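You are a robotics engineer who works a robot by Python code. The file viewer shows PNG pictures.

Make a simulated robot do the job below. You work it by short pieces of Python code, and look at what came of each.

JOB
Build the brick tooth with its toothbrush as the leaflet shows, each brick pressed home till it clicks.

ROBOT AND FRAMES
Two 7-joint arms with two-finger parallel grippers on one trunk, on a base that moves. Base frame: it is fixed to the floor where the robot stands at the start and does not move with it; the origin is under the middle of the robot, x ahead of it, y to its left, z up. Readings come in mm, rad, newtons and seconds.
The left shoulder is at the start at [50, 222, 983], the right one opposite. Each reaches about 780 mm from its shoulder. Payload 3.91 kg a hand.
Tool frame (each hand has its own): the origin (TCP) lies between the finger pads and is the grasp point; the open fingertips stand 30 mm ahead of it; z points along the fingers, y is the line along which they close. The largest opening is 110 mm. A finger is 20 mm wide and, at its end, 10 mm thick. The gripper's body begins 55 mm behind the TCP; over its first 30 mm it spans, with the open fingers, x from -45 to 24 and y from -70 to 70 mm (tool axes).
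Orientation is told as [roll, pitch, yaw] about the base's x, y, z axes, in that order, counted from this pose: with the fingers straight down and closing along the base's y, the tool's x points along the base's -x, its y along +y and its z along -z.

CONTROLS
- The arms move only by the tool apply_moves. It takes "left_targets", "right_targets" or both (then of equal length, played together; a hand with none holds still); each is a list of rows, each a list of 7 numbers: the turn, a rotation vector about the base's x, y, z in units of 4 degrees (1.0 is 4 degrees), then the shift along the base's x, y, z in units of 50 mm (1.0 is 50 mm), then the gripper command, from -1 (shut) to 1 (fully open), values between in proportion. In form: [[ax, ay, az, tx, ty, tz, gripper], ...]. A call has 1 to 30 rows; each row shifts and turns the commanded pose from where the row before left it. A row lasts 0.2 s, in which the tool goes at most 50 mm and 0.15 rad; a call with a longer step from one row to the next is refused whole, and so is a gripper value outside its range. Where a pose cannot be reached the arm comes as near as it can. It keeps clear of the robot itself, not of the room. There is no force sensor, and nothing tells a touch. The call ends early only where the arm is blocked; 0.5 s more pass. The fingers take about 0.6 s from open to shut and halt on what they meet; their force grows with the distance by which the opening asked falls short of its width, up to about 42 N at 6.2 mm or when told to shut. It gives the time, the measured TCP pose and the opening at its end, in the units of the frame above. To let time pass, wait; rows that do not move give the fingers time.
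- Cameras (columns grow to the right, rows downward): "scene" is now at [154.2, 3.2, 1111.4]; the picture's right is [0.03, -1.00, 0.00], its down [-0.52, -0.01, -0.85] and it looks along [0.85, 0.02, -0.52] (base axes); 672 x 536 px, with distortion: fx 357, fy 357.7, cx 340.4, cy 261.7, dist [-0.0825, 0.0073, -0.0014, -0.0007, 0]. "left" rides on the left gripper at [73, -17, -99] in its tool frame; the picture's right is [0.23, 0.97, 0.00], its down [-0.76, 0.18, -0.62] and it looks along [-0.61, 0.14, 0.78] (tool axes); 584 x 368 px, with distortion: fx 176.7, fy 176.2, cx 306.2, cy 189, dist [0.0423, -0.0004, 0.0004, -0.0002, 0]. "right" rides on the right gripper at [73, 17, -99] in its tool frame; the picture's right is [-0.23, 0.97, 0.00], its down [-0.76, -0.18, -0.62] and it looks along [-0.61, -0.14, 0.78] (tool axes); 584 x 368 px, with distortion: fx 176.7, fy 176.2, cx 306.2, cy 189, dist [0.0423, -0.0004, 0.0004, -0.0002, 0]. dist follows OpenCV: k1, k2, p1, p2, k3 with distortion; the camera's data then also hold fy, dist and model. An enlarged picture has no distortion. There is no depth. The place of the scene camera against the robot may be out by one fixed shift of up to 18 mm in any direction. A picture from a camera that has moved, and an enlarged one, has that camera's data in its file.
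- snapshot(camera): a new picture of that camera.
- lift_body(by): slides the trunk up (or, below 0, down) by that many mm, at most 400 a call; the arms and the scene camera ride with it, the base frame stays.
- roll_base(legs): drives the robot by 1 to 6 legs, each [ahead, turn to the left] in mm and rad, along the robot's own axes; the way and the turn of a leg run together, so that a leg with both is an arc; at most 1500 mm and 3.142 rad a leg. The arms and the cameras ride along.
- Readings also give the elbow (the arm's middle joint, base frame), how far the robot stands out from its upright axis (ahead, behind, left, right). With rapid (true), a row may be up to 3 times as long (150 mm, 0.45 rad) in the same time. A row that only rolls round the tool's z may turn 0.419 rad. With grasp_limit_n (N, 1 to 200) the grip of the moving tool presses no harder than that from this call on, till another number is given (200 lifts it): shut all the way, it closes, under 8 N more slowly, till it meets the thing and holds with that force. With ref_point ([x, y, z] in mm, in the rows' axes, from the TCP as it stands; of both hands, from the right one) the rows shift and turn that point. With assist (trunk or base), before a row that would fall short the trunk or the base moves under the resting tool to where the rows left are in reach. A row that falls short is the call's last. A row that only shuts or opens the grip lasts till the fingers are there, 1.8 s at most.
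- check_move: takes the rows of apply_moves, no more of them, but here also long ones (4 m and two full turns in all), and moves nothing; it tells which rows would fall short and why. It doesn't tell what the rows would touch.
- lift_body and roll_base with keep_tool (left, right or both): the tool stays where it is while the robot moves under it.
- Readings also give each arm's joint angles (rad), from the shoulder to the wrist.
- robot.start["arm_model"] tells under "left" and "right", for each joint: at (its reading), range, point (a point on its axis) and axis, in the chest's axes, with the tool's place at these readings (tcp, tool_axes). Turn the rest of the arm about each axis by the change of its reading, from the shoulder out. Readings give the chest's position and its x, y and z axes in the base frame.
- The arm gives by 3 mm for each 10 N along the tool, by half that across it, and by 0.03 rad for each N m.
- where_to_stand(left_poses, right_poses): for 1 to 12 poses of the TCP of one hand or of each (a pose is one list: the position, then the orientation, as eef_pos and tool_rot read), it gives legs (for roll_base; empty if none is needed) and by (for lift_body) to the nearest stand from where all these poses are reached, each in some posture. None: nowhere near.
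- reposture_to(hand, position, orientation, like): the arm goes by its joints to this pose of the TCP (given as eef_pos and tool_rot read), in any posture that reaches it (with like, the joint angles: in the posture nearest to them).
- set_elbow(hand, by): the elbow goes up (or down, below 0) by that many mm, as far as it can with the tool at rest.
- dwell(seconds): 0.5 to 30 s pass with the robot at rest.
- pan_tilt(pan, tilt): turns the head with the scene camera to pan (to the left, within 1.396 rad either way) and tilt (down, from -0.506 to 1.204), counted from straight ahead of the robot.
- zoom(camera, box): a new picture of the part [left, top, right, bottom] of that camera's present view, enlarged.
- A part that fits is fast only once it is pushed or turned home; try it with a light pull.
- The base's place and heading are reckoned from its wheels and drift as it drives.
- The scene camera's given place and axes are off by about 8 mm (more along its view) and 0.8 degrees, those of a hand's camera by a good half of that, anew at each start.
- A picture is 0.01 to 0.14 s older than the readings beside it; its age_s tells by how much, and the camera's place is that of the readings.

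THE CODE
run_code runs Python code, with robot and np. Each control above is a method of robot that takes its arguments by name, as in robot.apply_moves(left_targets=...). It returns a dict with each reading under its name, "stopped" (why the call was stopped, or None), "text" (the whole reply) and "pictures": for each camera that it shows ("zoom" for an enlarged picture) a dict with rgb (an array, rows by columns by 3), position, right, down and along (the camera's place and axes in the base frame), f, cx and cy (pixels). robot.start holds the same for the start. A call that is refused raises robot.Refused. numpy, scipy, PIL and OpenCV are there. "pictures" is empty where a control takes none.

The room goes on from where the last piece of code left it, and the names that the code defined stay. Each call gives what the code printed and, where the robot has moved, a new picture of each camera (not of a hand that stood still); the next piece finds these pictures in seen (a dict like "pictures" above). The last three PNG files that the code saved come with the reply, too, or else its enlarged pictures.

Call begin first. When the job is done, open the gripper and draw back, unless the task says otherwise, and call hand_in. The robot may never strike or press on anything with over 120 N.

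Request:
begin()

```text
The code runs in /workdir/runs/start0.
clock: 0.0
left_eef_pos: [404.2, 154.1, 969.2]
left_tool_rot: [0.0, 0.0, -0.001]
left_width: 110.0
left_joint angles: [1.735, 0.653, -1.187, 1.775, -1.325, 2.011, -1.939]
left_elbow: [294.2, 389.0, 1032.3]
right_eef_pos: [411.5, -193.6, 963.2]
right_tool_rot: [0.0, 0.0, -0.002]
right_width: 109.8
right_joint angles: [1.73, 0.763, -1.201, 1.778, 1.803, -2.011, 1.091]
right_elbow: [272.9, -413.4, 1026.6]
trunk travel left (down, up): [-225.0, 257.0]
robot x, y, heading: [-1.9, 3.9, -0.002]
stands out: [457.0, 293.0, 458.0, 484.0]
chest position: [-0.8, -0.7, 983.0]
chest axes: [[1.0, 0.0, 0.0], [0.0, 1.0, 0.0], [0.0, 0.0, 1.0]]
head pan, tilt: [0.028, 0.546]
at 0 s; pictures: scene, right, left
```

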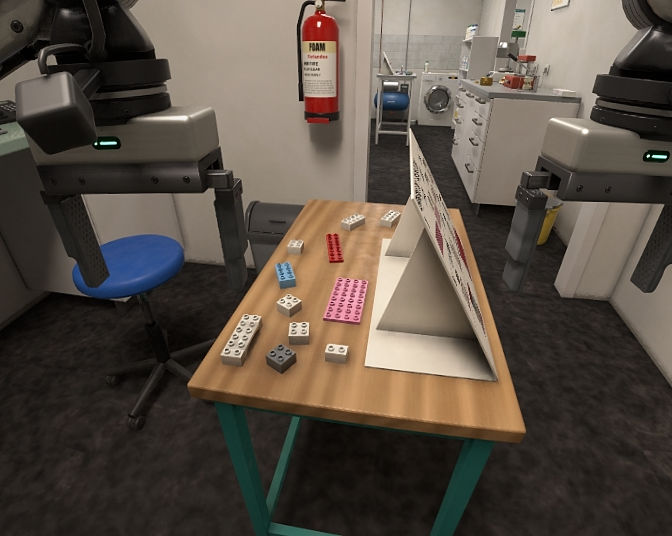

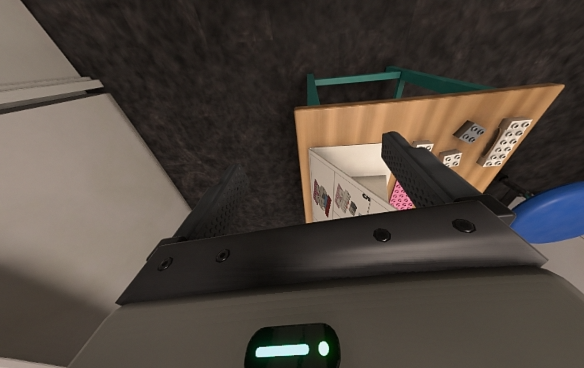

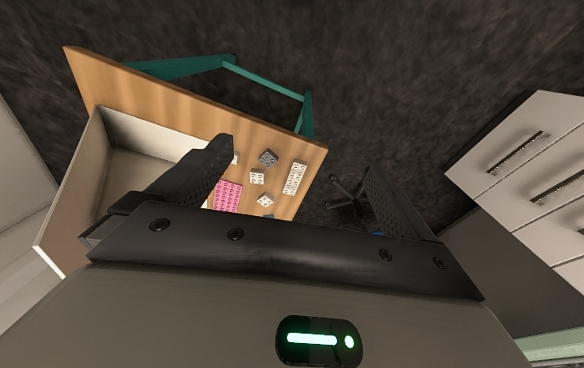

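```python
import pprint
print(robot.start.keys())
pprint.pprint(robot.start['arm_model'])
for k,v in robot.start['pictures'].items():
    print(k,{a:b for a,b in v.items() if a!='rgb'})
r=robot.zoom(camera='scene',box=[200,190,420,390])
print({a:b for a,b in r['pictures']['zoom'].items() if a!='rgb'}, r['pictures']['zoom']['rgb'].shape)
r=robot.zoom(camera='scene',box=[350,120,530,400])
```

```text
dict_keys(['stopped', 'text', 'clock', 'left_eef_pos', 'left_tool_rot', 'left_width', 'left_joint angles', 'left_elbow', 'right_eef_pos', 'right_tool_rot', 'right_width', 'right_joint angles', 'right_elbow', 'trunk travel left (down, up)', 'robot x, y, heading', 'stands out', 'chest position', 'chest axes', 'head pan, tilt', 'pictures', 'arm_model'])
{'left': {'at': [1.73538,
                 0.65363,
                 -1.18752,
                 1.77535,
                 -1.32418,
                 2.00992,
                 -1.93889],
          'axis': [[0.0, -1.0, 0.0],
                   [-0.1638, 0.0, 0.9865],
                   [-0.7832, -0.6081, -0.13],
                   [0.3762, -0.2969, -0.8777],
                   [-0.3256, 0.8445, -0.4252],
                   [0.933, 0.3598, 0.0001],
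                   [-0.0001, 0.0001, 1.0]],
          'point': [[50.0, 157.8, 0.0],
                    [50.0, 222.2, 0.0],
                    [119.9, 276.5, 11.6],
                    [293.0, 388.5, 47.9],
                    [340.3, 319.6, 91.5],
                    [404.1, 154.2, 174.8],
                    [404.1, 154.2, 119.8]],
          'range': [[-1.15192, 2.96706],
                    [-0.40143, 2.56563],
                    [-2.56563, 2.56563],
                    [0.03491, 2.51327],
                    [-2.86234, 2.86234],
                    [-2.00713, 2.00713],
                    [-3.00197, 3.00197]],
          'slides': [False, False, False, False, False, False, False],
          'tcp': [404.1, 154.2, -15.2],
          'tool_axes': [[-1.0, -0.0001, -0.0001],
                        [-0.0001, 1.0, -0.0001],
                        [0.0001, -0.0001, -1.0]]},
 'right': {'at': [1.73049,
                  0.76201,
                  -1.20148,
                  1.77901,
                  1.80258,
                  -2.0101,
                  1.0917],
           'axis': [[0.0, -1.0, 0.0],
                    [0.159, 0.0, -0.9873],
                    [0.7142, -0.6904, 0.115],
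                    [-0.3943, -0.2611, 0.8811],
                    [0.4181, 0.8028, 0.425],
                    [0.8871, -0.4617, -0.0006],
                    [-0.0007, 0.0, -1.0]],
           'point': [[50.0, -157.8, 0.0],
                     [50.0, -222.2, 0.0],
                     [113.8, -283.9, 10.3],
                     [274.1, -414.2, 43.4],
                     [329.0, -350.9, 86.7],
                     [410.9, -193.7, 170.0],
                     [410.9, -193.7, 115.0]],
           'range': [[-1.15192, 2.96706],
                     [-0.40143, 2.56563],
                     [-2.56563, 2.56563],
                     [0.03491, 2.51327],
                     [-2.86234, 2.86234],
                     [-2.00713, 2.00713],
                     [-3.00197, 3.00197]],
           'slides': [False, False, False, False, False, False, False],
           'tcp': [410.8, -193.7, -20.0],
           'tool_axes': [[-1.0, 0.0007, 0.0007],
                         [0.0007, 1.0, 0.0],
                         [-0.0007, 0.0, -1.0]]}}
scene {'position': array([ 154.2,    3.2, 1111.4]), 'right': array([ 0.0278, -0.9996,  0.    ]), 'down': array([-0.5191, -0.0144, -0.8546]), 'along': array([ 0.8542,  0.0238, -0.5193]), 'f': 357.0, 'cx': 340.4, 'cy': 261.7, 'fy': 357.7, 'dist': array([-0.0825,  0.0073, -0.0014, -0.0007,  0.    ]), 'model': 'radial', 'age_s': 0.029}
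right {'position': array([ 336.5, -175.7, 1060.8]), 'right': array([ 0.2292,  0.9734, -0.0013]), 'down': array([ 0.7613, -0.1785,  0.6234]), 'along': array([ 0.6065, -0.1439, -0.782 ]), 'f': 176.7, 'cx': 306.2, 'cy': 189.0, 'fy': 176.2, 'dist': array([ 0.0423, -0.0004,  0.0004, -0.0002,  0.    ]), 'model': 'radial', 'age_s': 0.044}
left {'position': array([ 331.4,  137.7, 1065.9]), 'right': array([-2.280e-01,  9.736e-01, -8.000e-04]), 'down': array([0.7614, 0.1788, 0.6231]), 'along': array([ 0.6068,  0.1415, -0.7822]), 'f': 176.7, 'cx': 306.2, 'cy': 189.0, 'fy': 176.2, 'dist': array([ 0.0423, -0.0004,  0.0004, -0.0002,  0.    ]), 'model': 'radial', 'age_s': 0.033}
{'position': array([ 154.2,    3.2, 1111.4]), 'right': array([ 0.0278, -0.9996,  0.    ]), 'down': array([-0.5191, -0.0144, -0.8546]), 'along': array([ 0.8542,  0.0238, -0.5193]), 'f': 941.0, 'cx': 418.8, 'cy': 191.2, 'age_s': 0.029} (538, 672, 3)
at 0 s; pictures: 002_zoom.png, 003_zoom.png
```

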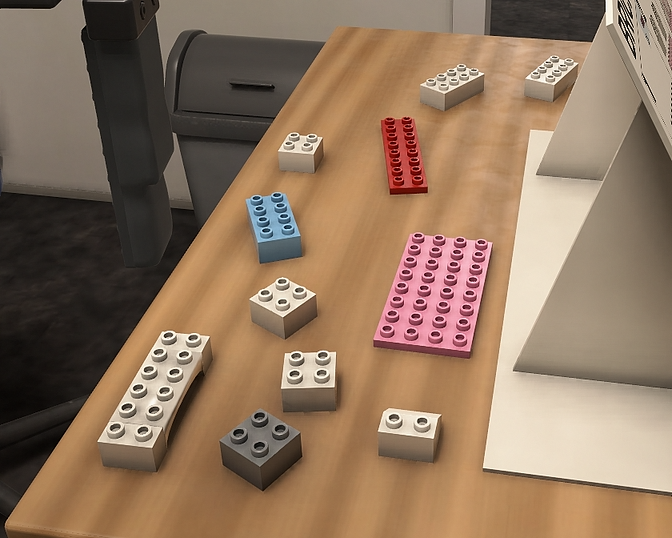

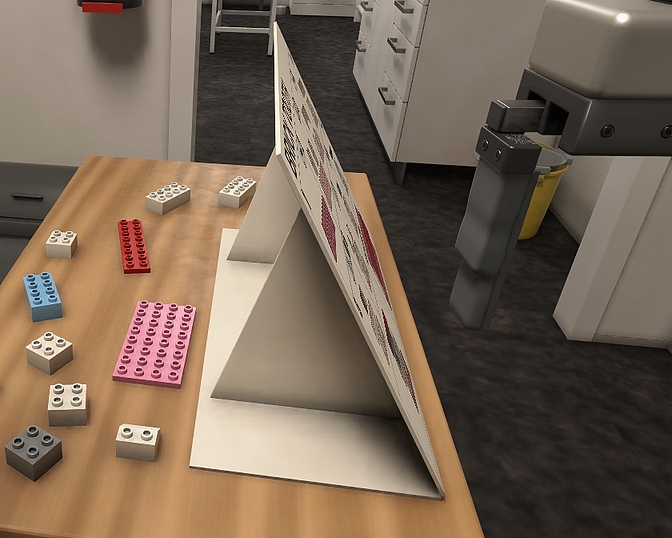

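```python
import cv2, time
from PIL import Image
from scipy.spatial.transform import Rotation as Rot
def save(name,rgb,scale=1):
    im=Image.fromarray(np.asarray(rgb).astype(np.uint8))
    if scale!=1: im=im.resize((int(im.width*scale),int(im.height*scale)),Image.LANCZOS)
    im.save(name)
def ray(p,u,v):
    if 'dist' in p and p.get('dist') is not None:
        K=np.array([[p['f'],0,p['cx']],[0,p.get('fy',p['f']),p['cy']],[0,0,1]])
        x,y=cv2.undistortPoints(np.array([[[u,v]]],float),K,np.array(p['dist'],float))[0,0]
    else:
        x=(u-p['cx'])/p['f']; y=(v-p['cy'])/p['f']
    d=np.array(p['along'])+x*np.array(p['right'])+y*np.array(p['down'])
    return np.array(p['position'],float),d
def onz(p,u,v,z):
    o,d=ray(p,u,v); return o+d*(z-o[2])/d[2]
def proj(p,P):
    P=np.atleast_2d(np.array(P,float))-np.array(p['position'])
    R=np.array([p['right'],p['down'],p['along']]); Q=P@R.T
    K=np.array([[p['f'],0,p['cx']],[0,p.get('fy',p['f']),p['cy']],[0,0,1]])
    dist=np.array(p['dist'],float) if p.get('dist') is not None else np.zeros(5)
    return cv2.projectPoints(Q,np.zeros(3),np.zeros(3),K,dist)[0][:,0]
def tri(obs):
    A=np.zeros((3,3));b=np.zeros(3)
    for p,u,v in obs:
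        o,d=ray(p,u,v); d=d/np.linalg.norm(d); M=np.eye(3)-np.outer(d,d); A+=M;b+=M@o
    return np.linalg.solve(A,b)
S0=robot.start['pictures']
for nm,a,b,c in [('cornerL',(188,388),(564,84),(328,148)),('cornerR',(524,434),(294,108),(63,47))]:
    P=tri([(S0['scene'],*a),(S0['right'],*b),(S0['left'],*c)]); print(nm,P)
r=robot.pan_tilt(pan=-0.9,tilt=0.6); print(r['text']); 
p=robot.snapshot(camera='scene')['pictures']['scene']; save('r.png',p['rgb']); PR=p
r=robot.pan_tilt(pan=0.9,tilt=0.6)
p=robot.snapshot(camera='scene')['pictures']['scene']; save('l.png',p['rgb']); PL=p
r=robot.pan_tilt(pan=0.0,tilt=0.6)
```

```text
cornerL [491.97643125 231.0848717  693.31731659]
cornerR [ 422.66457056 -222.4194436   697.23077941]
clock: 1.6
left_eef_pos: [404.2, 154.1, 969.2]
left_tool_rot: [0.0, 0.0, -0.001]
left_width: 110.0
left_joint angles: [1.735, 0.653, -1.187, 1.775, -1.325, 2.011, -1.939]
left_elbow: [294.2, 389.0, 1032.3]
right_eef_pos: [411.5, -193.6, 963.2]
right_tool_rot: [0.0, 0.0, -0.002]
right_width: 109.8
right_joint angles: [1.73, 0.763, -1.201, 1.778, 1.803, -2.011, 1.091]
right_elbow: [272.9, -413.4, 1026.6]
trunk travel left (down, up): [-225.0, 257.0]
robot x, y, heading: [-1.9, 3.9, -0.002]
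stands out: [457.0, 293.0, 458.0, 484.0]
chest position: [-0.8, -0.7, 983.0]
chest axes: [[1.0, 0.0, 0.0], [0.0, 1.0, 0.0], [0.0, 0.0, 1.0]]
head pan, tilt: [-0.901, 0.602]
at 5 s; pictures: scene, r.png, l.png
```

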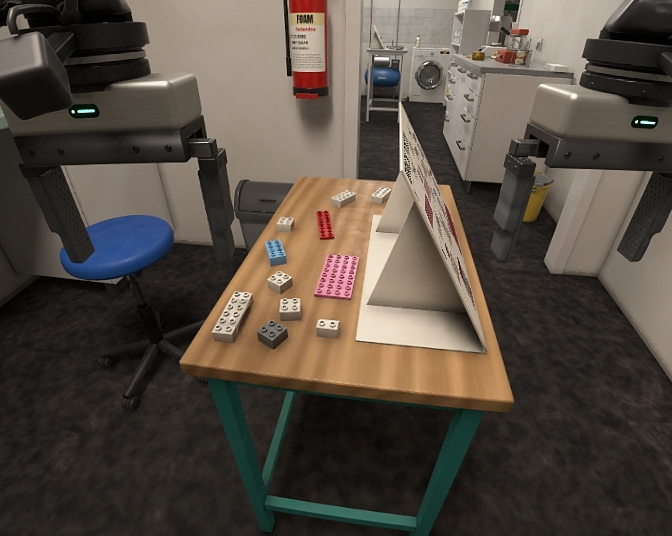

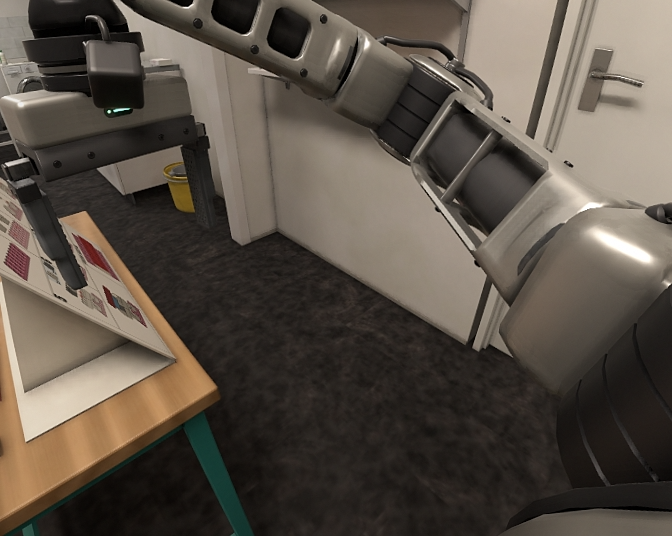

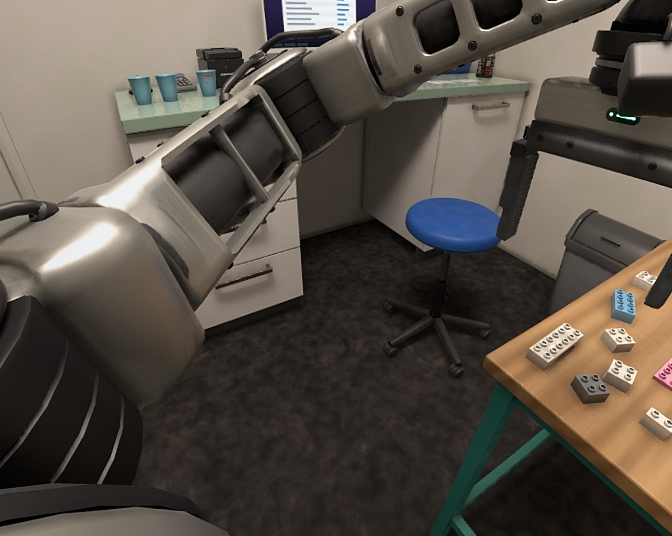

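```python
for uv in [(277,232),(470,346),(240,245)]: print('wallR',onz(PR,*uv,0))
for uv in [(302,298),(205,335),(460,372),(555,280)]: print('L',onz(PL,*uv,0))
s=S0['scene']
for nm,uv in dict(tNL=(188,388),tNR=(524,434),tFL=(313,199),tFR=(459,209),bNL=(365,366),bNR=(497,379),bFL=(383,239),pink=(346,300),red=(334,248),w1=(353,222),w2=(390,218),w22=(295,246),blue=(285,274),w22b=(289,305),w22c=(299,333),gray=(281,358),w12=(336,353),arch=(242,338)).items():
    print(nm,onz(s,*uv,697).round())
print('top near',tri([(s,412,194),(S0['left'],33,247)]))
# helpers for poses
R0=np.array([[-1,0,0],[0,1,0],[0,0,-1]],float)
def rpy2R(rpy): return Rot.from_euler('xyz',rpy).as_matrix()@R0
def R2rpy(R): return Rot.from_matrix(R@R0.T).as_euler('xyz')
ST={}
def upd(r):
    for k,v in r.items():
        if k not in('pictures','text'): ST[k]=v
    return r
upd(r)
def pose(h): return np.array(ST[h+'_eef_pos'],float),rpy2R(ST[h+'_tool_rot'])
print(pose('right'))
```

```text
wallR [ 1623.55089228 -1358.66147618     0.        ]
wallR [  310.33226673 -1200.38072835     0.        ]
wallR [ 1682.92415243 -1116.00942798     0.        ]
L [ 777.26870067 1222.96930627    0.        ]
L [ 316.00339043 1275.14752048    0.        ]
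L [1006.05751385  480.94228895    0.        ]
L [1885.90281331  514.28861385    0.        ]
tNL [481. 231. 697.]
tNR [ 419. -224.  697.]
tFL [1213.  119.  697.]
tFR [1148. -324.  697.]
bNL [532. -24. 697.]
bNR [ 509. -218.  697.]
bFL [948. -81. 697.]
pink [696.   8. 697.]
red [898.  39. 697.]
w1 [1046.   -6.  697.]
w2 [1075. -110.  697.]
w22 [906. 134. 697.]
blue [782. 138. 697.]
w22b [678. 114. 697.]
w22c [602.  86. 697.]
gray [545. 107. 697.]
w12 [558.  21. 697.]
arch [587. 179. 697.]
top near [530.2523457 -65.2128447 967.9493132]
(array([ 411.5, -193.6,  963.2]), array([[-0.999998,  0.002   ,  0.      ],
       [ 0.002   ,  0.999998,  0.      ],
       [ 0.      ,  0.      , -1.      ]]))
at 5 s; pictures: none, as the robot has not moved
```

```python
GR={'left':1.0,'right':1.0}
def w2g(w): return float(np.clip(w/55.0-1,-1,1))
def rows_to(p0,Ra,p1,Rb,g,step=45,rstep=0.13,nmin=1):
    dp=np.array(p1,float)-p0; rv=Rot.from_matrix(Rb@Ra.T).as_rotvec()
    n=int(max(nmin,np.ceil(np.linalg.norm(dp)/step),np.ceil(np.linalg.norm(rv)/rstep)))
    return [list(rv/n/np.radians(4))+list(dp/n/50)+[g] for _ in range(n)]
def chk(h,p1,Rb):
    p0,Ra=pose(h)
    rows=rows_to(p0,Ra,p1,Rb,GR[h])
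    if len(rows)>30: rows=rows_to(p0,Ra,p1,Rb,GR[h],step=1e4,rstep=10,nmin=30)
    return robot.check_move(**{h+'_targets':rows})['text']
def frame(z,xhint):
    z=np.array(z,float);z/=np.linalg.norm(z); x=np.array(xhint,float); x-=z*(x@z); x/=np.linalg.norm(x)
    return np.column_stack([x,np.cross(z,x),z])
for z,xh,p in [((0.25,0.8,-0.55),(-1,0,0),(660,-400,960)),((0.3,0.75,-0.6),(0,0,1),(620,-420,930)),((0.3,0.75,-0.6),(0,0,-1),(620,-370,1000))]:
    Rv=frame(z,xh); print(R2rpy(Rv)); print(chk('right',p,Rv))
```

```text
[ 0.98340824 -0.14175371 -0.20909986]
right hand would fall short: row 7, 8 (row 7: the arm is stretched; short by 34.0 mm and 0.105 rad; no clear posture reaches the last pose from here; it does with the base 200.0 mm ahead and 0.0 to the left; with assist the robot looks for a place from which the rows are in reach)
[ 0.          0.93193118 -1.9513027 ]
right hand would fall short: row 14, 15, 16, 17 (row 14: the arm is stretched; short by 9.0 mm and 0.052 rad; no clear posture reaches the last pose from here; it does with the base 100.0 mm ahead and 0.0 to the left; it does with the tool turned by [-0.122, -0.297, -0.419] rad about the base axes; with assist the robot looks for a place from which the rows are in reach)
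[ 1.11022302e-16 -9.31931183e-01  1.19028995e+00]
right hand would fall short: row 12 (row 12: the arm is stretched; short by 13.0 mm and 0.07 rad; no clear posture reaches the last pose from here; it does with the base 100.0 mm ahead and 0.0 to the left; it does with the tool turned by [-0.122, -0.297, -0.419] rad about the base axes; with assist the robot looks for a place from which the rows are in reach)
at 5 s; pictures: scene
```

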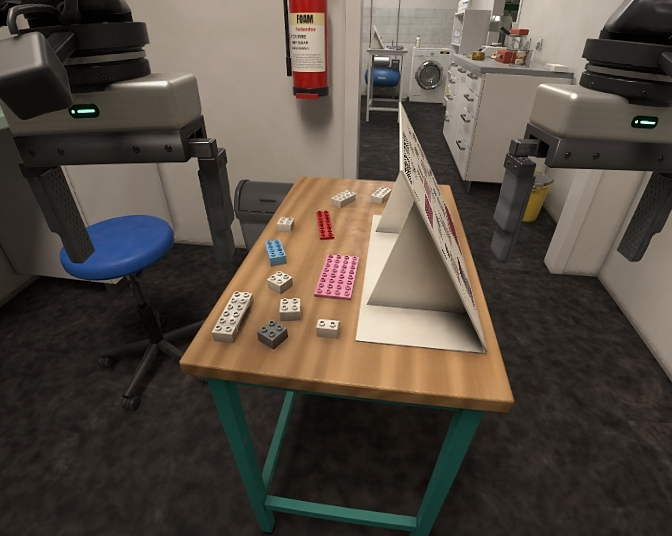

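```python
def mv(h,p1,Rb=None,g=None,step=45,rstep=0.13,nmin=1,quiet=False,**kw):
    p0,Ra=pose(h)
    if Rb is None: Rb=Ra
    if g is not None: GR[h]=g
    rows=rows_to(p0,Ra,p1,Rb,GR[h],step,rstep,nmin)
    while rows:
        r=upd(robot.apply_moves(**{h+'_targets':rows[:30]},**kw)); rows=rows[30:]
        if r['stopped']: print('STOPPED',r['stopped']); break
    p,R=pose(h)
    if not quiet: print(h,'at',p,'err',(p-np.array(p1)).round(1),'rot err',Rot.from_matrix(R@Rb.T).as_rotvec().round(3),'w',ST[h+'_width'],'t',ST['clock'])
    return r
Rv=frame((0.45,0.72,-0.53),(-1,0,0))
t=chk('right',(555,-420,975),Rv); print(t)
```

```text
every row is in reach
at 5 s; pictures: scene
```

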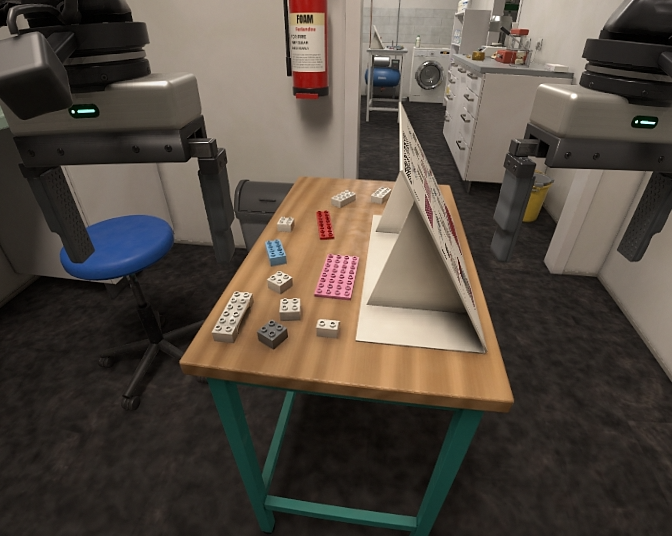

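```python
mv('right',(420,-350,975))
r=mv('right',(555,-420,975),Rv); print(r['text'])
```

```text
right at [ 418.3 -350.4  975. ] err [-1.7 -0.4  0. ] rot err [0.004 0.002 0.002] w 109.8 t 6.7
right at [ 555.9 -421.3  974.7] err [ 0.9 -1.3 -0.3] rot err [-0.006  0.002  0.003] w 109.8 t 8.7
clock: 8.7
left_eef_pos: [404.1, 154.2, 969.3]
left_tool_rot: [0.0, 0.0, -0.001]
left_width: 110.0
left_joint angles: [1.735, 0.654, -1.187, 1.775, -1.325, 2.011, -1.939]
left_elbow: [292.4, 387.0, 1033.7]
right_eef_pos: [555.9, -421.3, 974.7]
right_tool_rot: [0.982, -0.27, -0.38]
right_width: 109.8
right_joint angles: [1.653, 1.086, -1.309, 0.883, 2.316, -1.454, 0.098]
right_elbow: [205.8, -473.5, 1000.6]
right joints allow a turn about the tool's z of: [2.967, -3.142]
trunk travel left (down, up): [-225.0, 257.0]
robot x, y, heading: [-1.9, 3.9, -0.002]
stands out: [579.0, 293.0, 458.0, 613.0]
chest position: [0.1, 0.6, 983.1]
chest axes: [[1.0, 0.0, 0.0001], [0.0, 1.0, -0.0001], [-0.0001, 0.0001, 1.0]]
head pan, tilt: [0.002, 0.602]
at 9 s; pictures: scene, right
```

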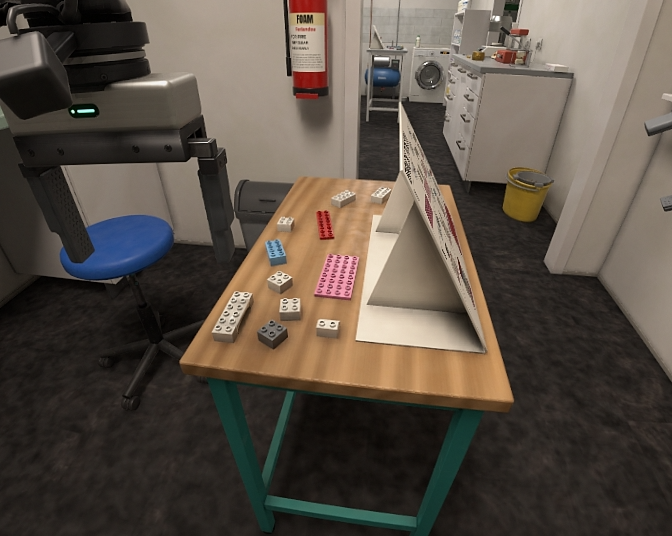

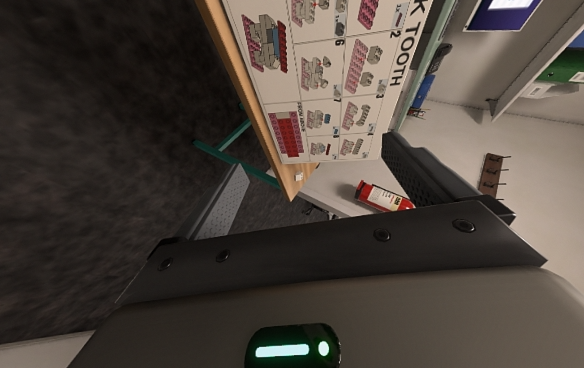

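```python
def zm(cam,box):
    return robot.zoom(camera=cam,box=[int(b) for b in box])['pictures']['zoom']
z1=zm('right',[220,0,440,190]); print(z1['rgb'].shape,z1['f'])
save('a.png',np.rot90(z1['rgb'],1),1.5)
z2=zm('right',[270,0,400,100]); print(z2['rgb'].shape,z2['f'])
save('b.png',np.rot90(z2['rgb'],1),1.5)
z3=zm('right',[265,85,395,175]); print(z3['rgb'].shape,z3['f'])
save('c.png',np.rot90(z3['rgb'],1),1.5)
```

```text
(372, 584, 3) 360.2
(372, 584, 3) 698.6
(372, 584, 3) 740.2
at 9 s; pictures: a.png, b.png, c.png
```

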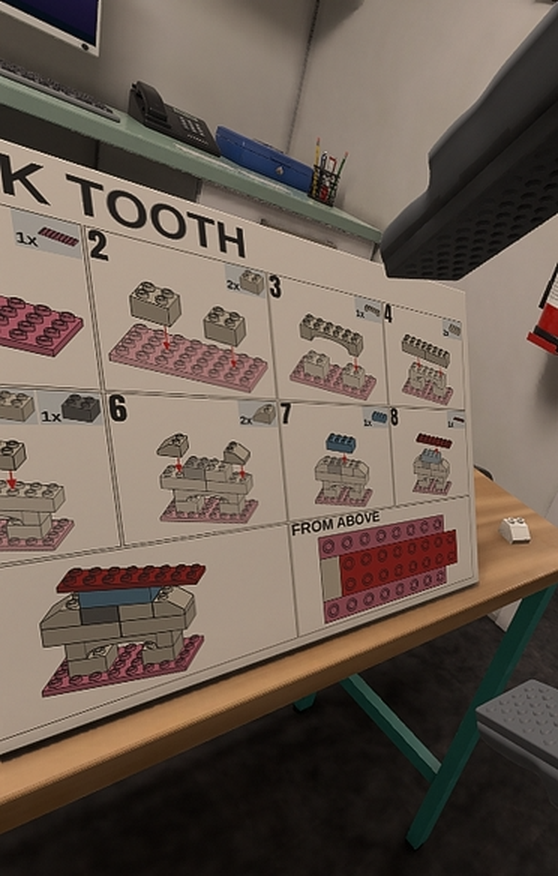

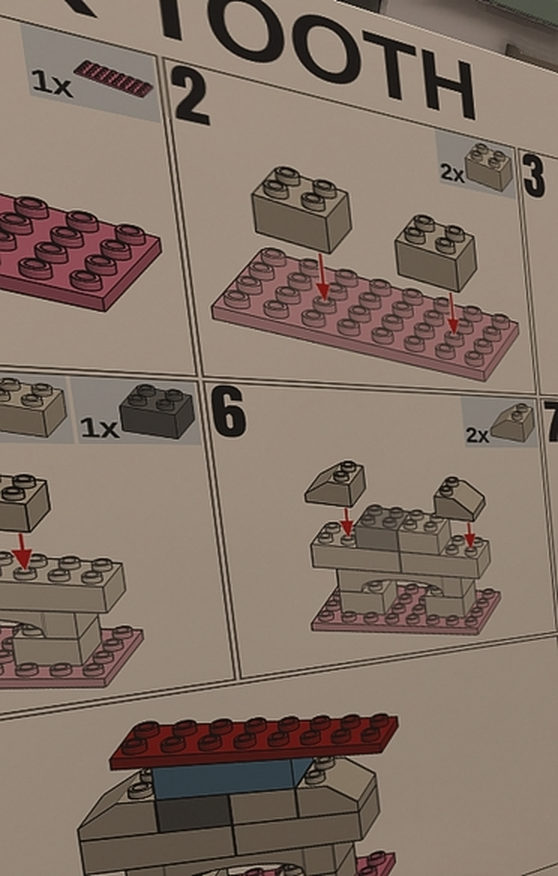

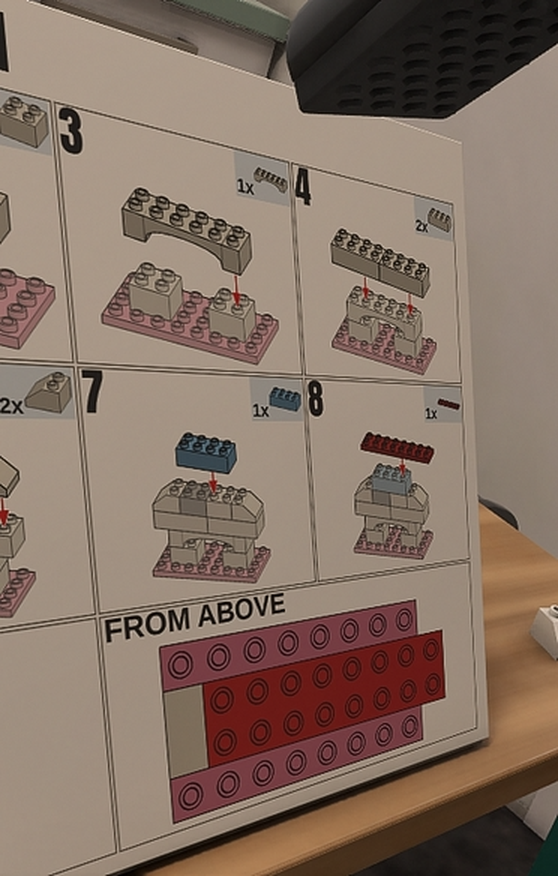

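```python
pr=seen['right']
print('slope2',onz(pr,299,177,707))
mv('right',(420,-350,1000),R0)
r=upd(robot.pan_tilt(pan=0.0,tilt=1.2))
PD=robot.snapshot(camera='scene')['pictures']['scene']
print({a:b for a,b in PD.items() if a!='rgb'})
save('d.png',PD['rgb'],1.5)
```

```text
slope2 [1075.52363336 -239.87048728  707.        ]
right at [ 418.7 -349.  1000.5] err [-1.3  1.   0.5] rot err [-0.    -0.003 -0.006] w 109.8 t 10.8
{'position': array([ 106.3,    0. , 1052.3]), 'right': array([-3.e-04, -1.e+00,  0.e+00]), 'down': array([-9.318e-01,  2.000e-04, -3.630e-01]), 'along': array([ 3.630e-01, -1.000e-04, -9.318e-01]), 'f': 357.0, 'cx': 340.4, 'cy': 261.7, 'fy': 357.7, 'dist': array([-0.0825,  0.0073, -0.0014, -0.0007,  0.    ]), 'model': 'radial', 'age_s': 0.021}
at 12 s; pictures: scene, right, d.png
```

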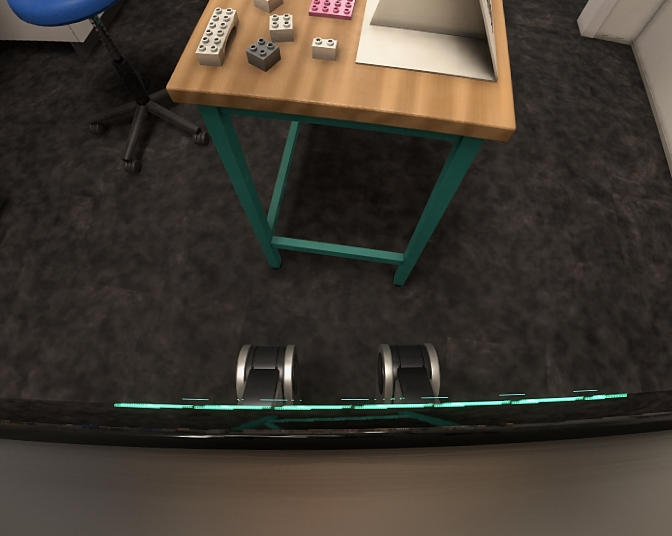

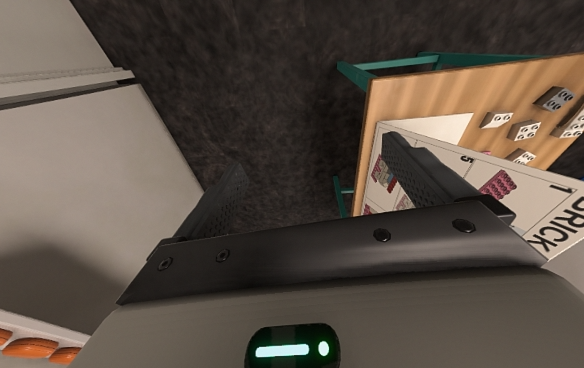

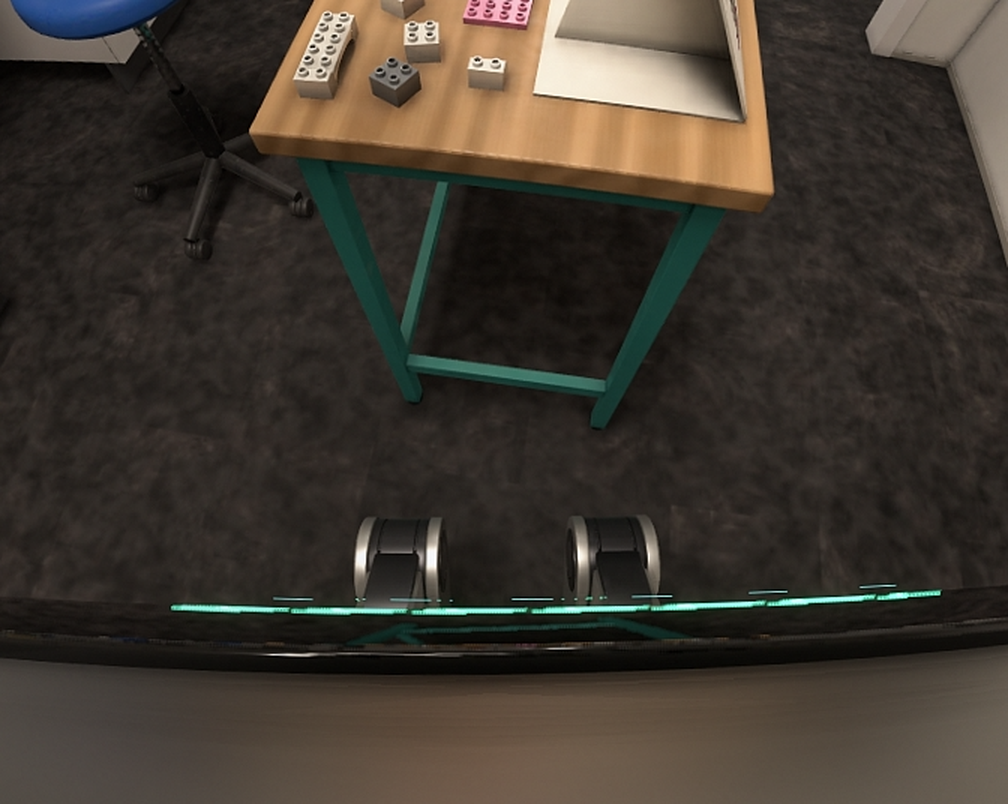

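```python
for uv in [(131,167),(97,127),(202,138),(143,103)]: print('stool',onz(PD,*uv,25).round())
for uv in [(278,268),(398,287)]: print('leg',onz(PD,*uv,0).round())
for uv in [(237,360),(440,360),(268,345)]: print('wheel',onz(PD,*uv,80).round())
r=upd(robot.lift_body(by=100)); print(ST['right_eef_pos'],ST['left_eef_pos'])
mv('right',(330,-200,1080),R0)
mv('left',(330,200,1080),R0)
print(ST['stands out'],ST['left_elbow'],ST['right_elbow'])
upd(robot.pan_tilt(pan=-1.39,tilt=0.9))
PR2=robot.snapshot(camera='scene')['pictures']['scene']; save('r.png',PR2['rgb'])
upd(robot.pan_tilt(pan=1.39,tilt=0.9))
PL2=robot.snapshot(camera='scene')['pictures']['scene']; save('l.png',PL2['rgb'])
upd(robot.pan_tilt(pan=-0.6,tilt=0.45))
```

```text
stool [869. 748.  25.]
stool [1060.  934.   25.]
stool [991. 506.  25.]
stool [1173.  774.   25.]
leg [495. 196.   0.]
leg [ 432. -178.    0.]
wheel [203. 276.  80.]
wheel [ 203. -266.   80.]
wheel [244. 195.  80.]
[420.2, -348.5, 1098.9] [404.9, 154.1, 1066.9]
right at [ 327.8 -200.3 1081.8] err [-2.2 -0.3  1.8] rot err [-0.002 -0.005 -0.006] w 109.8 t 15.2
left at [ 329.3  199.1 1079. ] err [-0.7 -0.9 -1. ] rot err [-0.    -0.003 -0.001] w 110.0 t 16.1
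[375.0, 293.0, 512.0, 510.0] [226.0, 447.6, 1164.9] [205.0, -448.1, 1200.4]
at 23 s; pictures: scene, right, left, r.png, l.png
```

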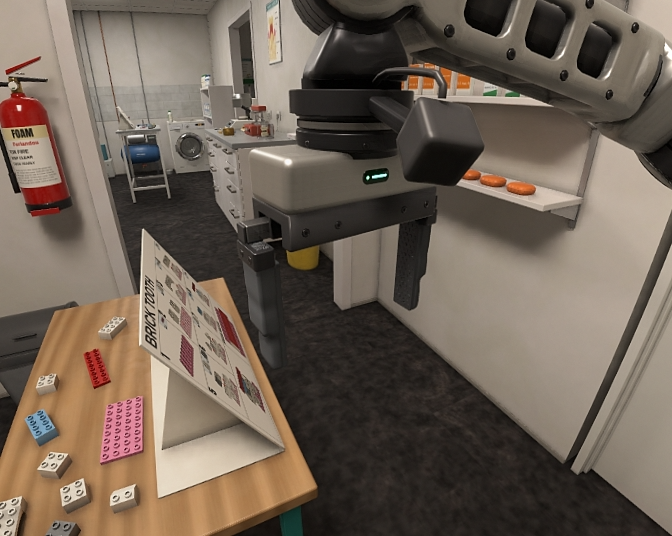

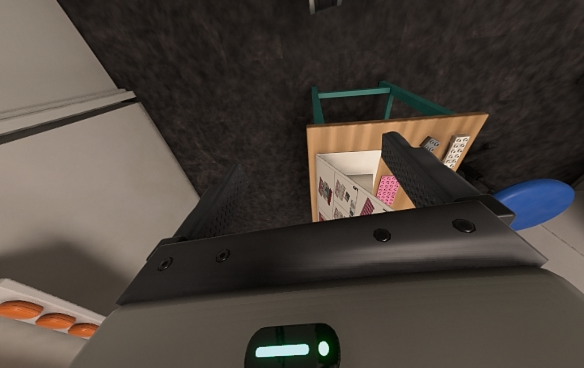

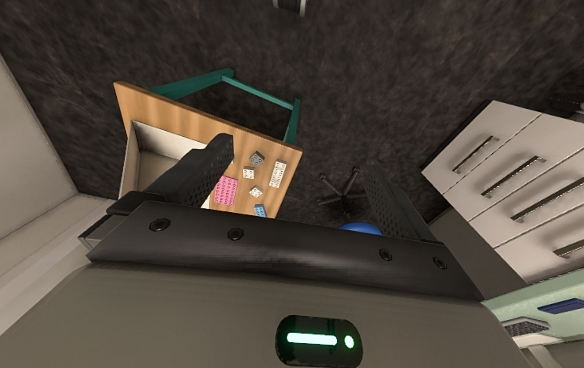

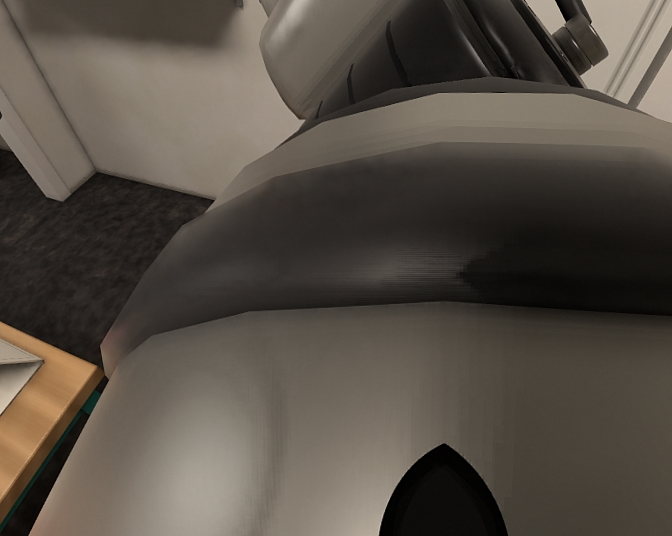

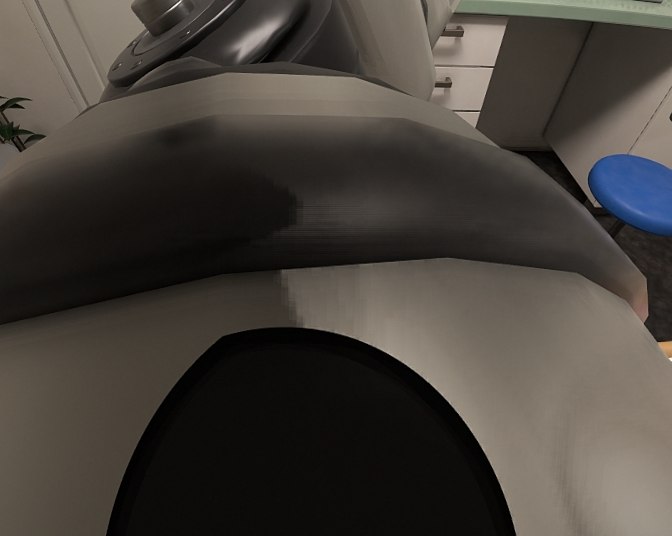

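```python
s=seen['scene']
for uv in [(378,301),(568,466),(340,310)]: print('floor',onz(s,*uv,0).round())
def onplane(p,u,v,P0,n):
    o,d=ray(p,u,v); n=np.array(n,float); return o+d*((np.array(P0)-o)@n)/(d@n)
a=onz(s,378,301,0);b=onz(s,568,466,0); t=(a-b)/np.linalg.norm(a-b); n=np.array([-t[1],t[0],0]); print(t)
c=onplane(s,582,200,a,n); f=onz(s,547,207,c[2]); print('shelf',c,f,(f-a)@n)
print('corridor',(np.array([420,-224,0])-a)@n)
Rt=rpy2R([0,-0.9,0])
print(Rt)
print(chk('right',(420,-170,1090),Rt))
mv('right',(420,-170,1090),Rt)
r=upd(robot.set_elbow(hand='right',by=-300)); print(r['text'])
```

```text
floor [ 1610. -1369.     0.]
floor [  306. -1208.     0.]
floor [ 1662. -1109.     0.]
[ 0.99245851 -0.12258105  0.        ]
shelf [  557.3321711  -1239.10856447   939.36067187] [  580.75512616 -1067.18451279   939.36067187] 173.4986979208957
corridor 990.6188063654026
[[-0.62160997  0.          0.78332691]
 [ 0.          1.          0.        ]
 [-0.78332691  0.         -0.62160997]]
every row is in reach
right at [ 420.7 -170.7 1091.3] err [ 0.7 -0.7  1.3] rot err [0.003 0.005 0.002] w 109.8 t 25.0
clock: 26.9
left_eef_pos: [328.8, 199.3, 1078.8]
left_tool_rot: [-0.001, -0.002, 0.0]
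left_width: 110.0
left_joint angles: [2.0, 0.93, -1.384, 2.058, -1.073, 1.899, -1.904]
left_elbow: [224.7, 450.1, 1167.4]
right_eef_pos: [420.3, -171.0, 1091.2]
right_tool_rot: [0.005, -0.895, -0.001]
right_width: 109.8
right_joint angles: [1.342, 0.723, -0.754, 2.358, 0.934, -1.995, 1.152]
right_elbow: [283.5, -409.3, 1045.4]
right hand out of reach, approached as far as the arm can: row 1
trunk travel left (down, up): [-325.0, 157.0]
robot x, y, heading: [-1.9, 3.9, -0.002]
stands out: [450.0, 293.0, 512.0, 480.0]
chest position: [0.3, -0.2, 1083.6]
chest axes: [[1.0, 0.0, 0.0001], [0.0, 1.0, 0.0], [-0.0001, 0.0, 1.0]]
head pan, tilt: [-0.6, 0.449]
at 27 s; pictures: scene, right
```

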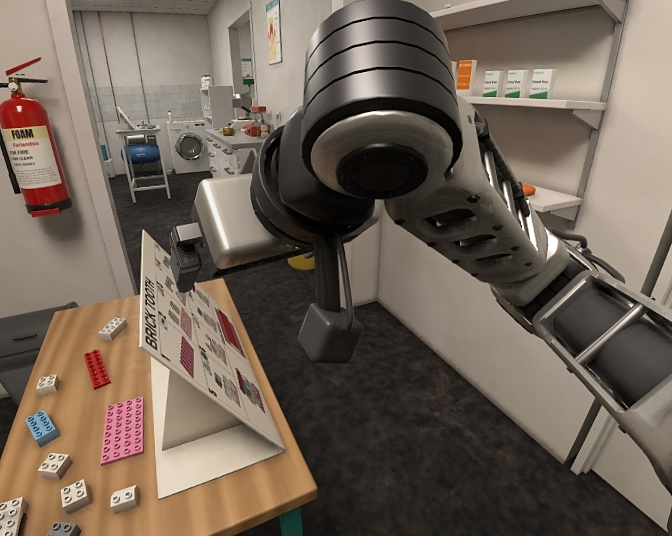

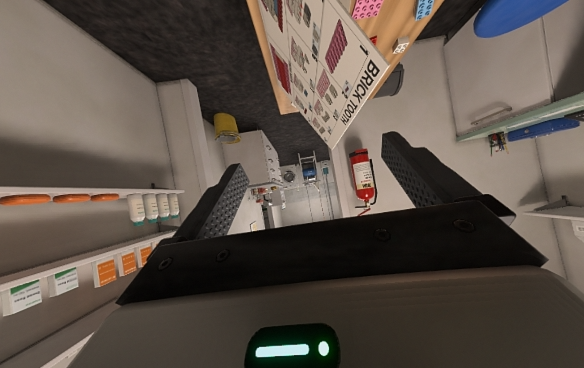

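```python
AM=robot.start['arm_model']
def fk(h,q):
    m=AM[h]; T=np.eye(4); pts=[]
    for a,p,q0,qq in zip(m['axis'],m['point'],m['at'],q):
        a=np.array(a);a=a/np.linalg.norm(a);p=np.array(p)
        pts.append(T[:3,:3]@p+T[:3,3])
        R=Rot.from_rotvec(a*(qq-q0)).as_matrix(); E=np.eye(4);E[:3,:3]=R;E[:3,3]=p-R@p; T=T@E
    return T[:3,:3]@np.array(m['tcp'])+T[:3,3], T[:3,:3]@np.array(m['tool_axes']).T, np.array(pts)
p,R,pts=fk('right',ST['right_joint angles']); print(p+ST['chest position'],R2rpy(R),pts[3]+ST['chest position'])
Rt=rpy2R([0,-1.5,0])
print(chk('right',(540,-200,1110),Rt))
mv('right',(540,-200,1110),Rt)
r=upd(robot.set_elbow(hand='right',by=-300)); print(r['text'])
```

```text
[ 420.96814941 -171.32891979 1090.44129413] [ 0.0042635  -0.8935004  -0.00235515] [ 279.74351062 -409.06656712 1045.12679858]
every row is in reach
right at [ 539.5 -198.6 1109.2] err [-0.5  1.4 -0.8] rot err [ 0.001 -0.001  0.005] w 109.8 t 28.4
clock: 30.2
left_eef_pos: [329.0, 199.2, 1079.0]
left_tool_rot: [-0.001, -0.002, 0.0]
left_width: 110.0
left_joint angles: [2.0, 0.929, -1.382, 2.056, -1.072, 1.901, -1.904]
left_elbow: [224.7, 450.1, 1167.4]
right_eef_pos: [539.1, -198.0, 1106.9]
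right_tool_rot: [0.005, -1.499, -0.002]
right_width: 109.8
right_joint angles: [0.646, 0.117, -0.154, 2.192, -0.037, -1.332, 0.197]
right_elbow: [243.5, -252.4, 862.1]
right hand out of reach, approached as far as the arm can: row 1
trunk travel left (down, up): [-325.0, 157.0]
robot x, y, heading: [-1.9, 3.9, -0.002]
stands out: [571.0, 293.0, 512.0, 305.0]
chest position: [0.4, -0.3, 1083.3]
chest axes: [[1.0, 0.0, 0.0], [0.0, 1.0, 0.0001], [0.0, -0.0001, 1.0]]
head pan, tilt: [-0.6, 0.449]
at 30 s; pictures: scene, right
```

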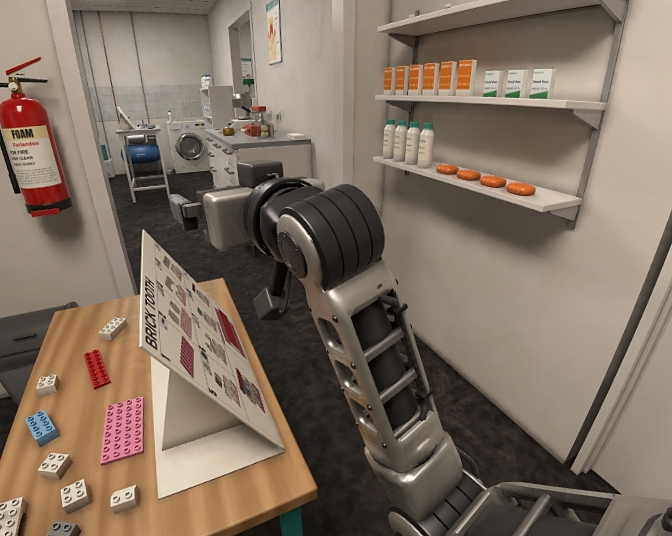

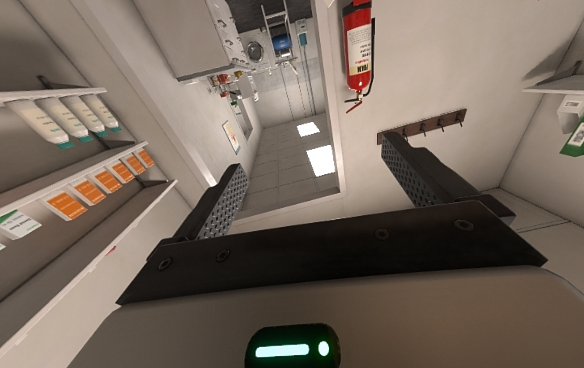

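```python
Rt=rpy2R([0,-1.95,0])
print(chk('right',(450,-210,1220),Rt))
mv('right',(450,-210,1220),Rt)
print(ST['stands out'],ST['right_elbow'])
upd(robot.pan_tilt(pan=0,tilt=0.8))
r=upd(robot.roll_base(legs=[[0,-1.345]])); print(r['text'])
```

```text
every row is in reach
right at [ 451.4 -208.  1220.4] err [1.4 2.  0.4] rot err [ 0.    -0.005 -0.004] w 109.8 t 31.4
[484.0, 293.0, 512.0, 312.0] [252.9, -260.2, 866.1]
clock: 36.5
left_eef_pos: [274.9, -271.3, 1080.3]
left_tool_rot: [0.002, 0.0, -1.327]
left_width: 110.0
left_joint angles: [1.998, 0.929, -1.381, 2.056, -1.072, 1.901, -1.904]
left_elbow: [490.2, -107.3, 1166.2]
right_eef_pos: [-91.4, -489.4, 1220.8]
right_tool_rot: [3.142, -1.188, 1.814]
right_width: 109.8
right_joint angles: [0.682, 0.136, -0.126, 2.45, -0.091, -1.176, 0.201]
right_elbow: [-192.1, -306.8, 866.4]
trunk travel left (down, up): [-325.0, 157.0]
robot x, y, heading: [-2.4, -1.6, -1.326]
stands out: [484.0, 293.0, 512.0, 312.0]
chest position: [0.5, -0.2, 1083.3]
chest axes: [[0.2426, -0.9701, 0.0], [0.9701, 0.2426, -0.0001], [0.0001, 0.0, 1.0]]
head pan, tilt: [0.0, 0.801]
at 37 s; pictures: scene, right, left
```

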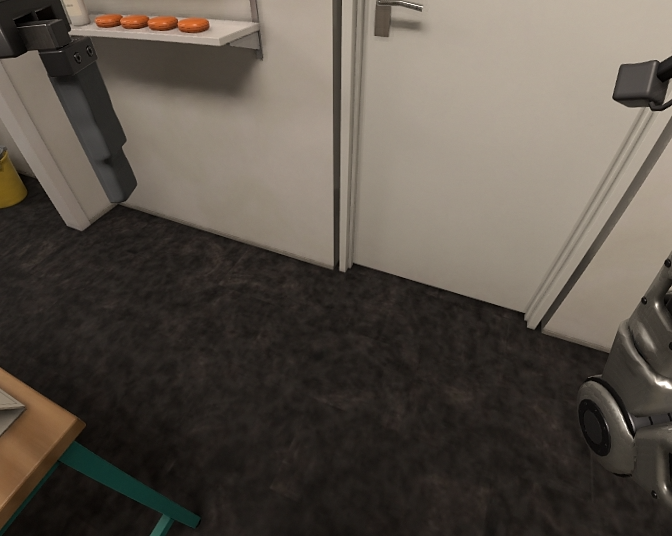

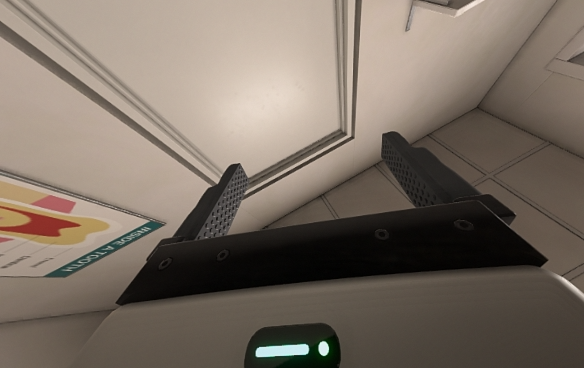

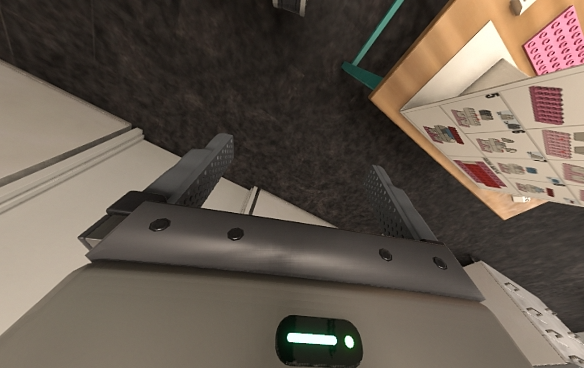

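```python
r=upd(robot.roll_base(legs=[[550,0],[0,1.19]])); print(r['stopped'],ST['robot x, y, heading'])
upd(robot.pan_tilt(pan=0.3,tilt=0.8))
```

```text
None [130.3, -547.5, -0.137]
at 44 s; pictures: scene, right, left
```

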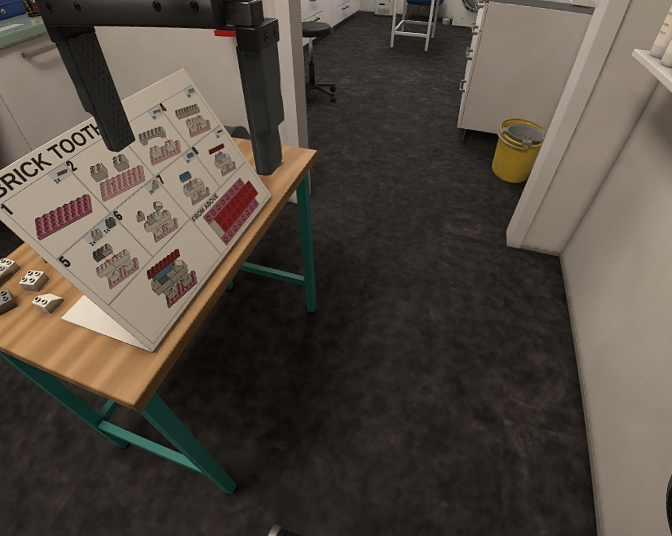

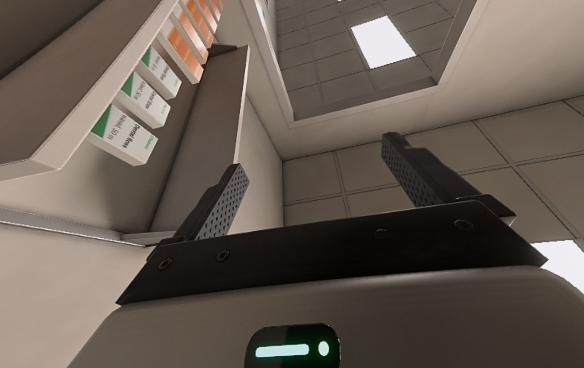

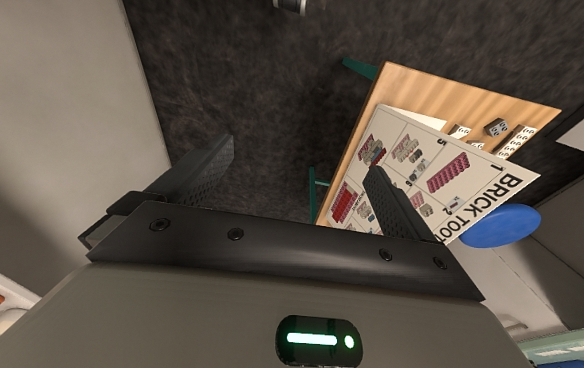

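```python
s=seen['scene']
def torobot(P):
    x,y,th=ST['robot x, y, heading']; d=np.array(P)[:2]-[x,y]; return np.array([np.cos(th)*d[0]+np.sin(th)*d[1],-np.sin(th)*d[0]+np.cos(th)*d[1],P[2]])
def fromrobot(P):
    x,y,th=ST['robot x, y, heading']; return np.array([x+np.cos(th)*P[0]-np.sin(th)*P[1],y+np.sin(th)*P[0]+np.cos(th)*P[1],P[2]])
for nm,uv,z in [('cNR',(135,404),695),('cFR',(316,150),695),('leg',(234,492),0),('leg2',(315,312),0),('jamb',(506,246),0),('wall',(560,257),0),('wall2',(595,530),0)]:
    P=onz(s,*uv,z); print(nm,P.round(),torobot(P).round())
r=upd(robot.roll_base(legs=[[380,0]])); print(r['stopped'],ST['robot x, y, heading'])
upd(robot.pan_tilt(pan=1.05,tilt=0.6))
```

```text
cNR [ 415. -216.  695.] [237. 367. 695.]
cFR [1153. -322.  695.] [983. 363. 695.]
leg [ 430. -194.    0.] [249. 391.   0.]
leg2 [1108. -293.    0.] [933. 386.   0.]
jamb [ 1643. -1136.     0.] [1579. -377.    0.]
wall [ 1608. -1394.     0.] [1580. -636.    0.]
wall2 [  476. -1234.     0.] [ 436. -633.    0.]
None [510.9, -600.3, -0.142]
at 48 s; pictures: scene, right, left
```

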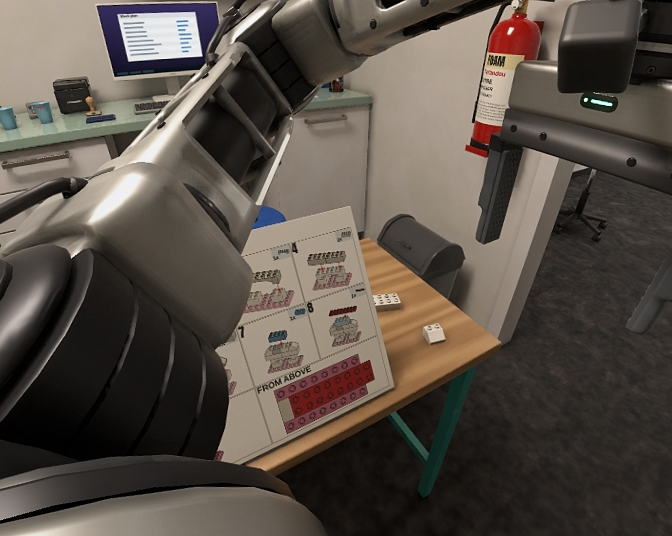

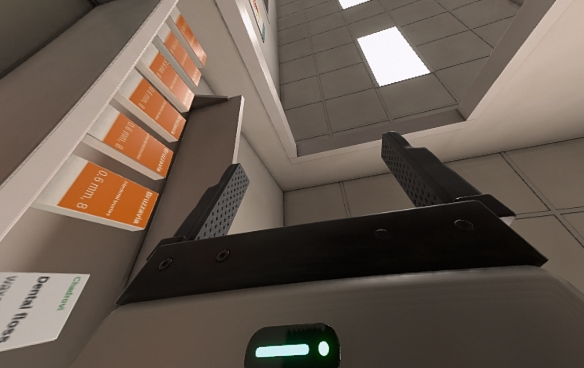

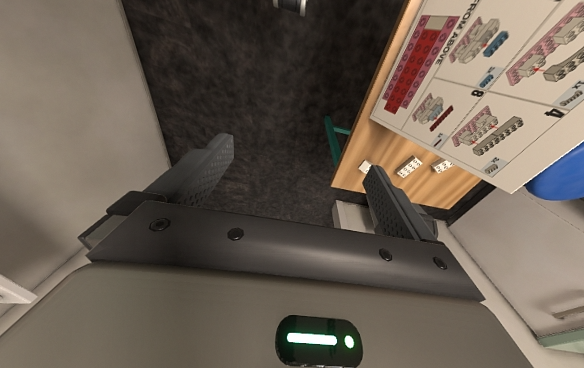

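```python
a=zm('scene',[255,335,395,445]); save('a.png',a['rgb'],1.3)
a=zm('scene',[245,285,385,385]); save('b.png',a['rgb'],1.5)
a=zm('scene',[240,220,370,320]); save('c.png',a['rgb'],1.5)
```

```text
at 48 s; pictures: a.png, b.png, c.png
```

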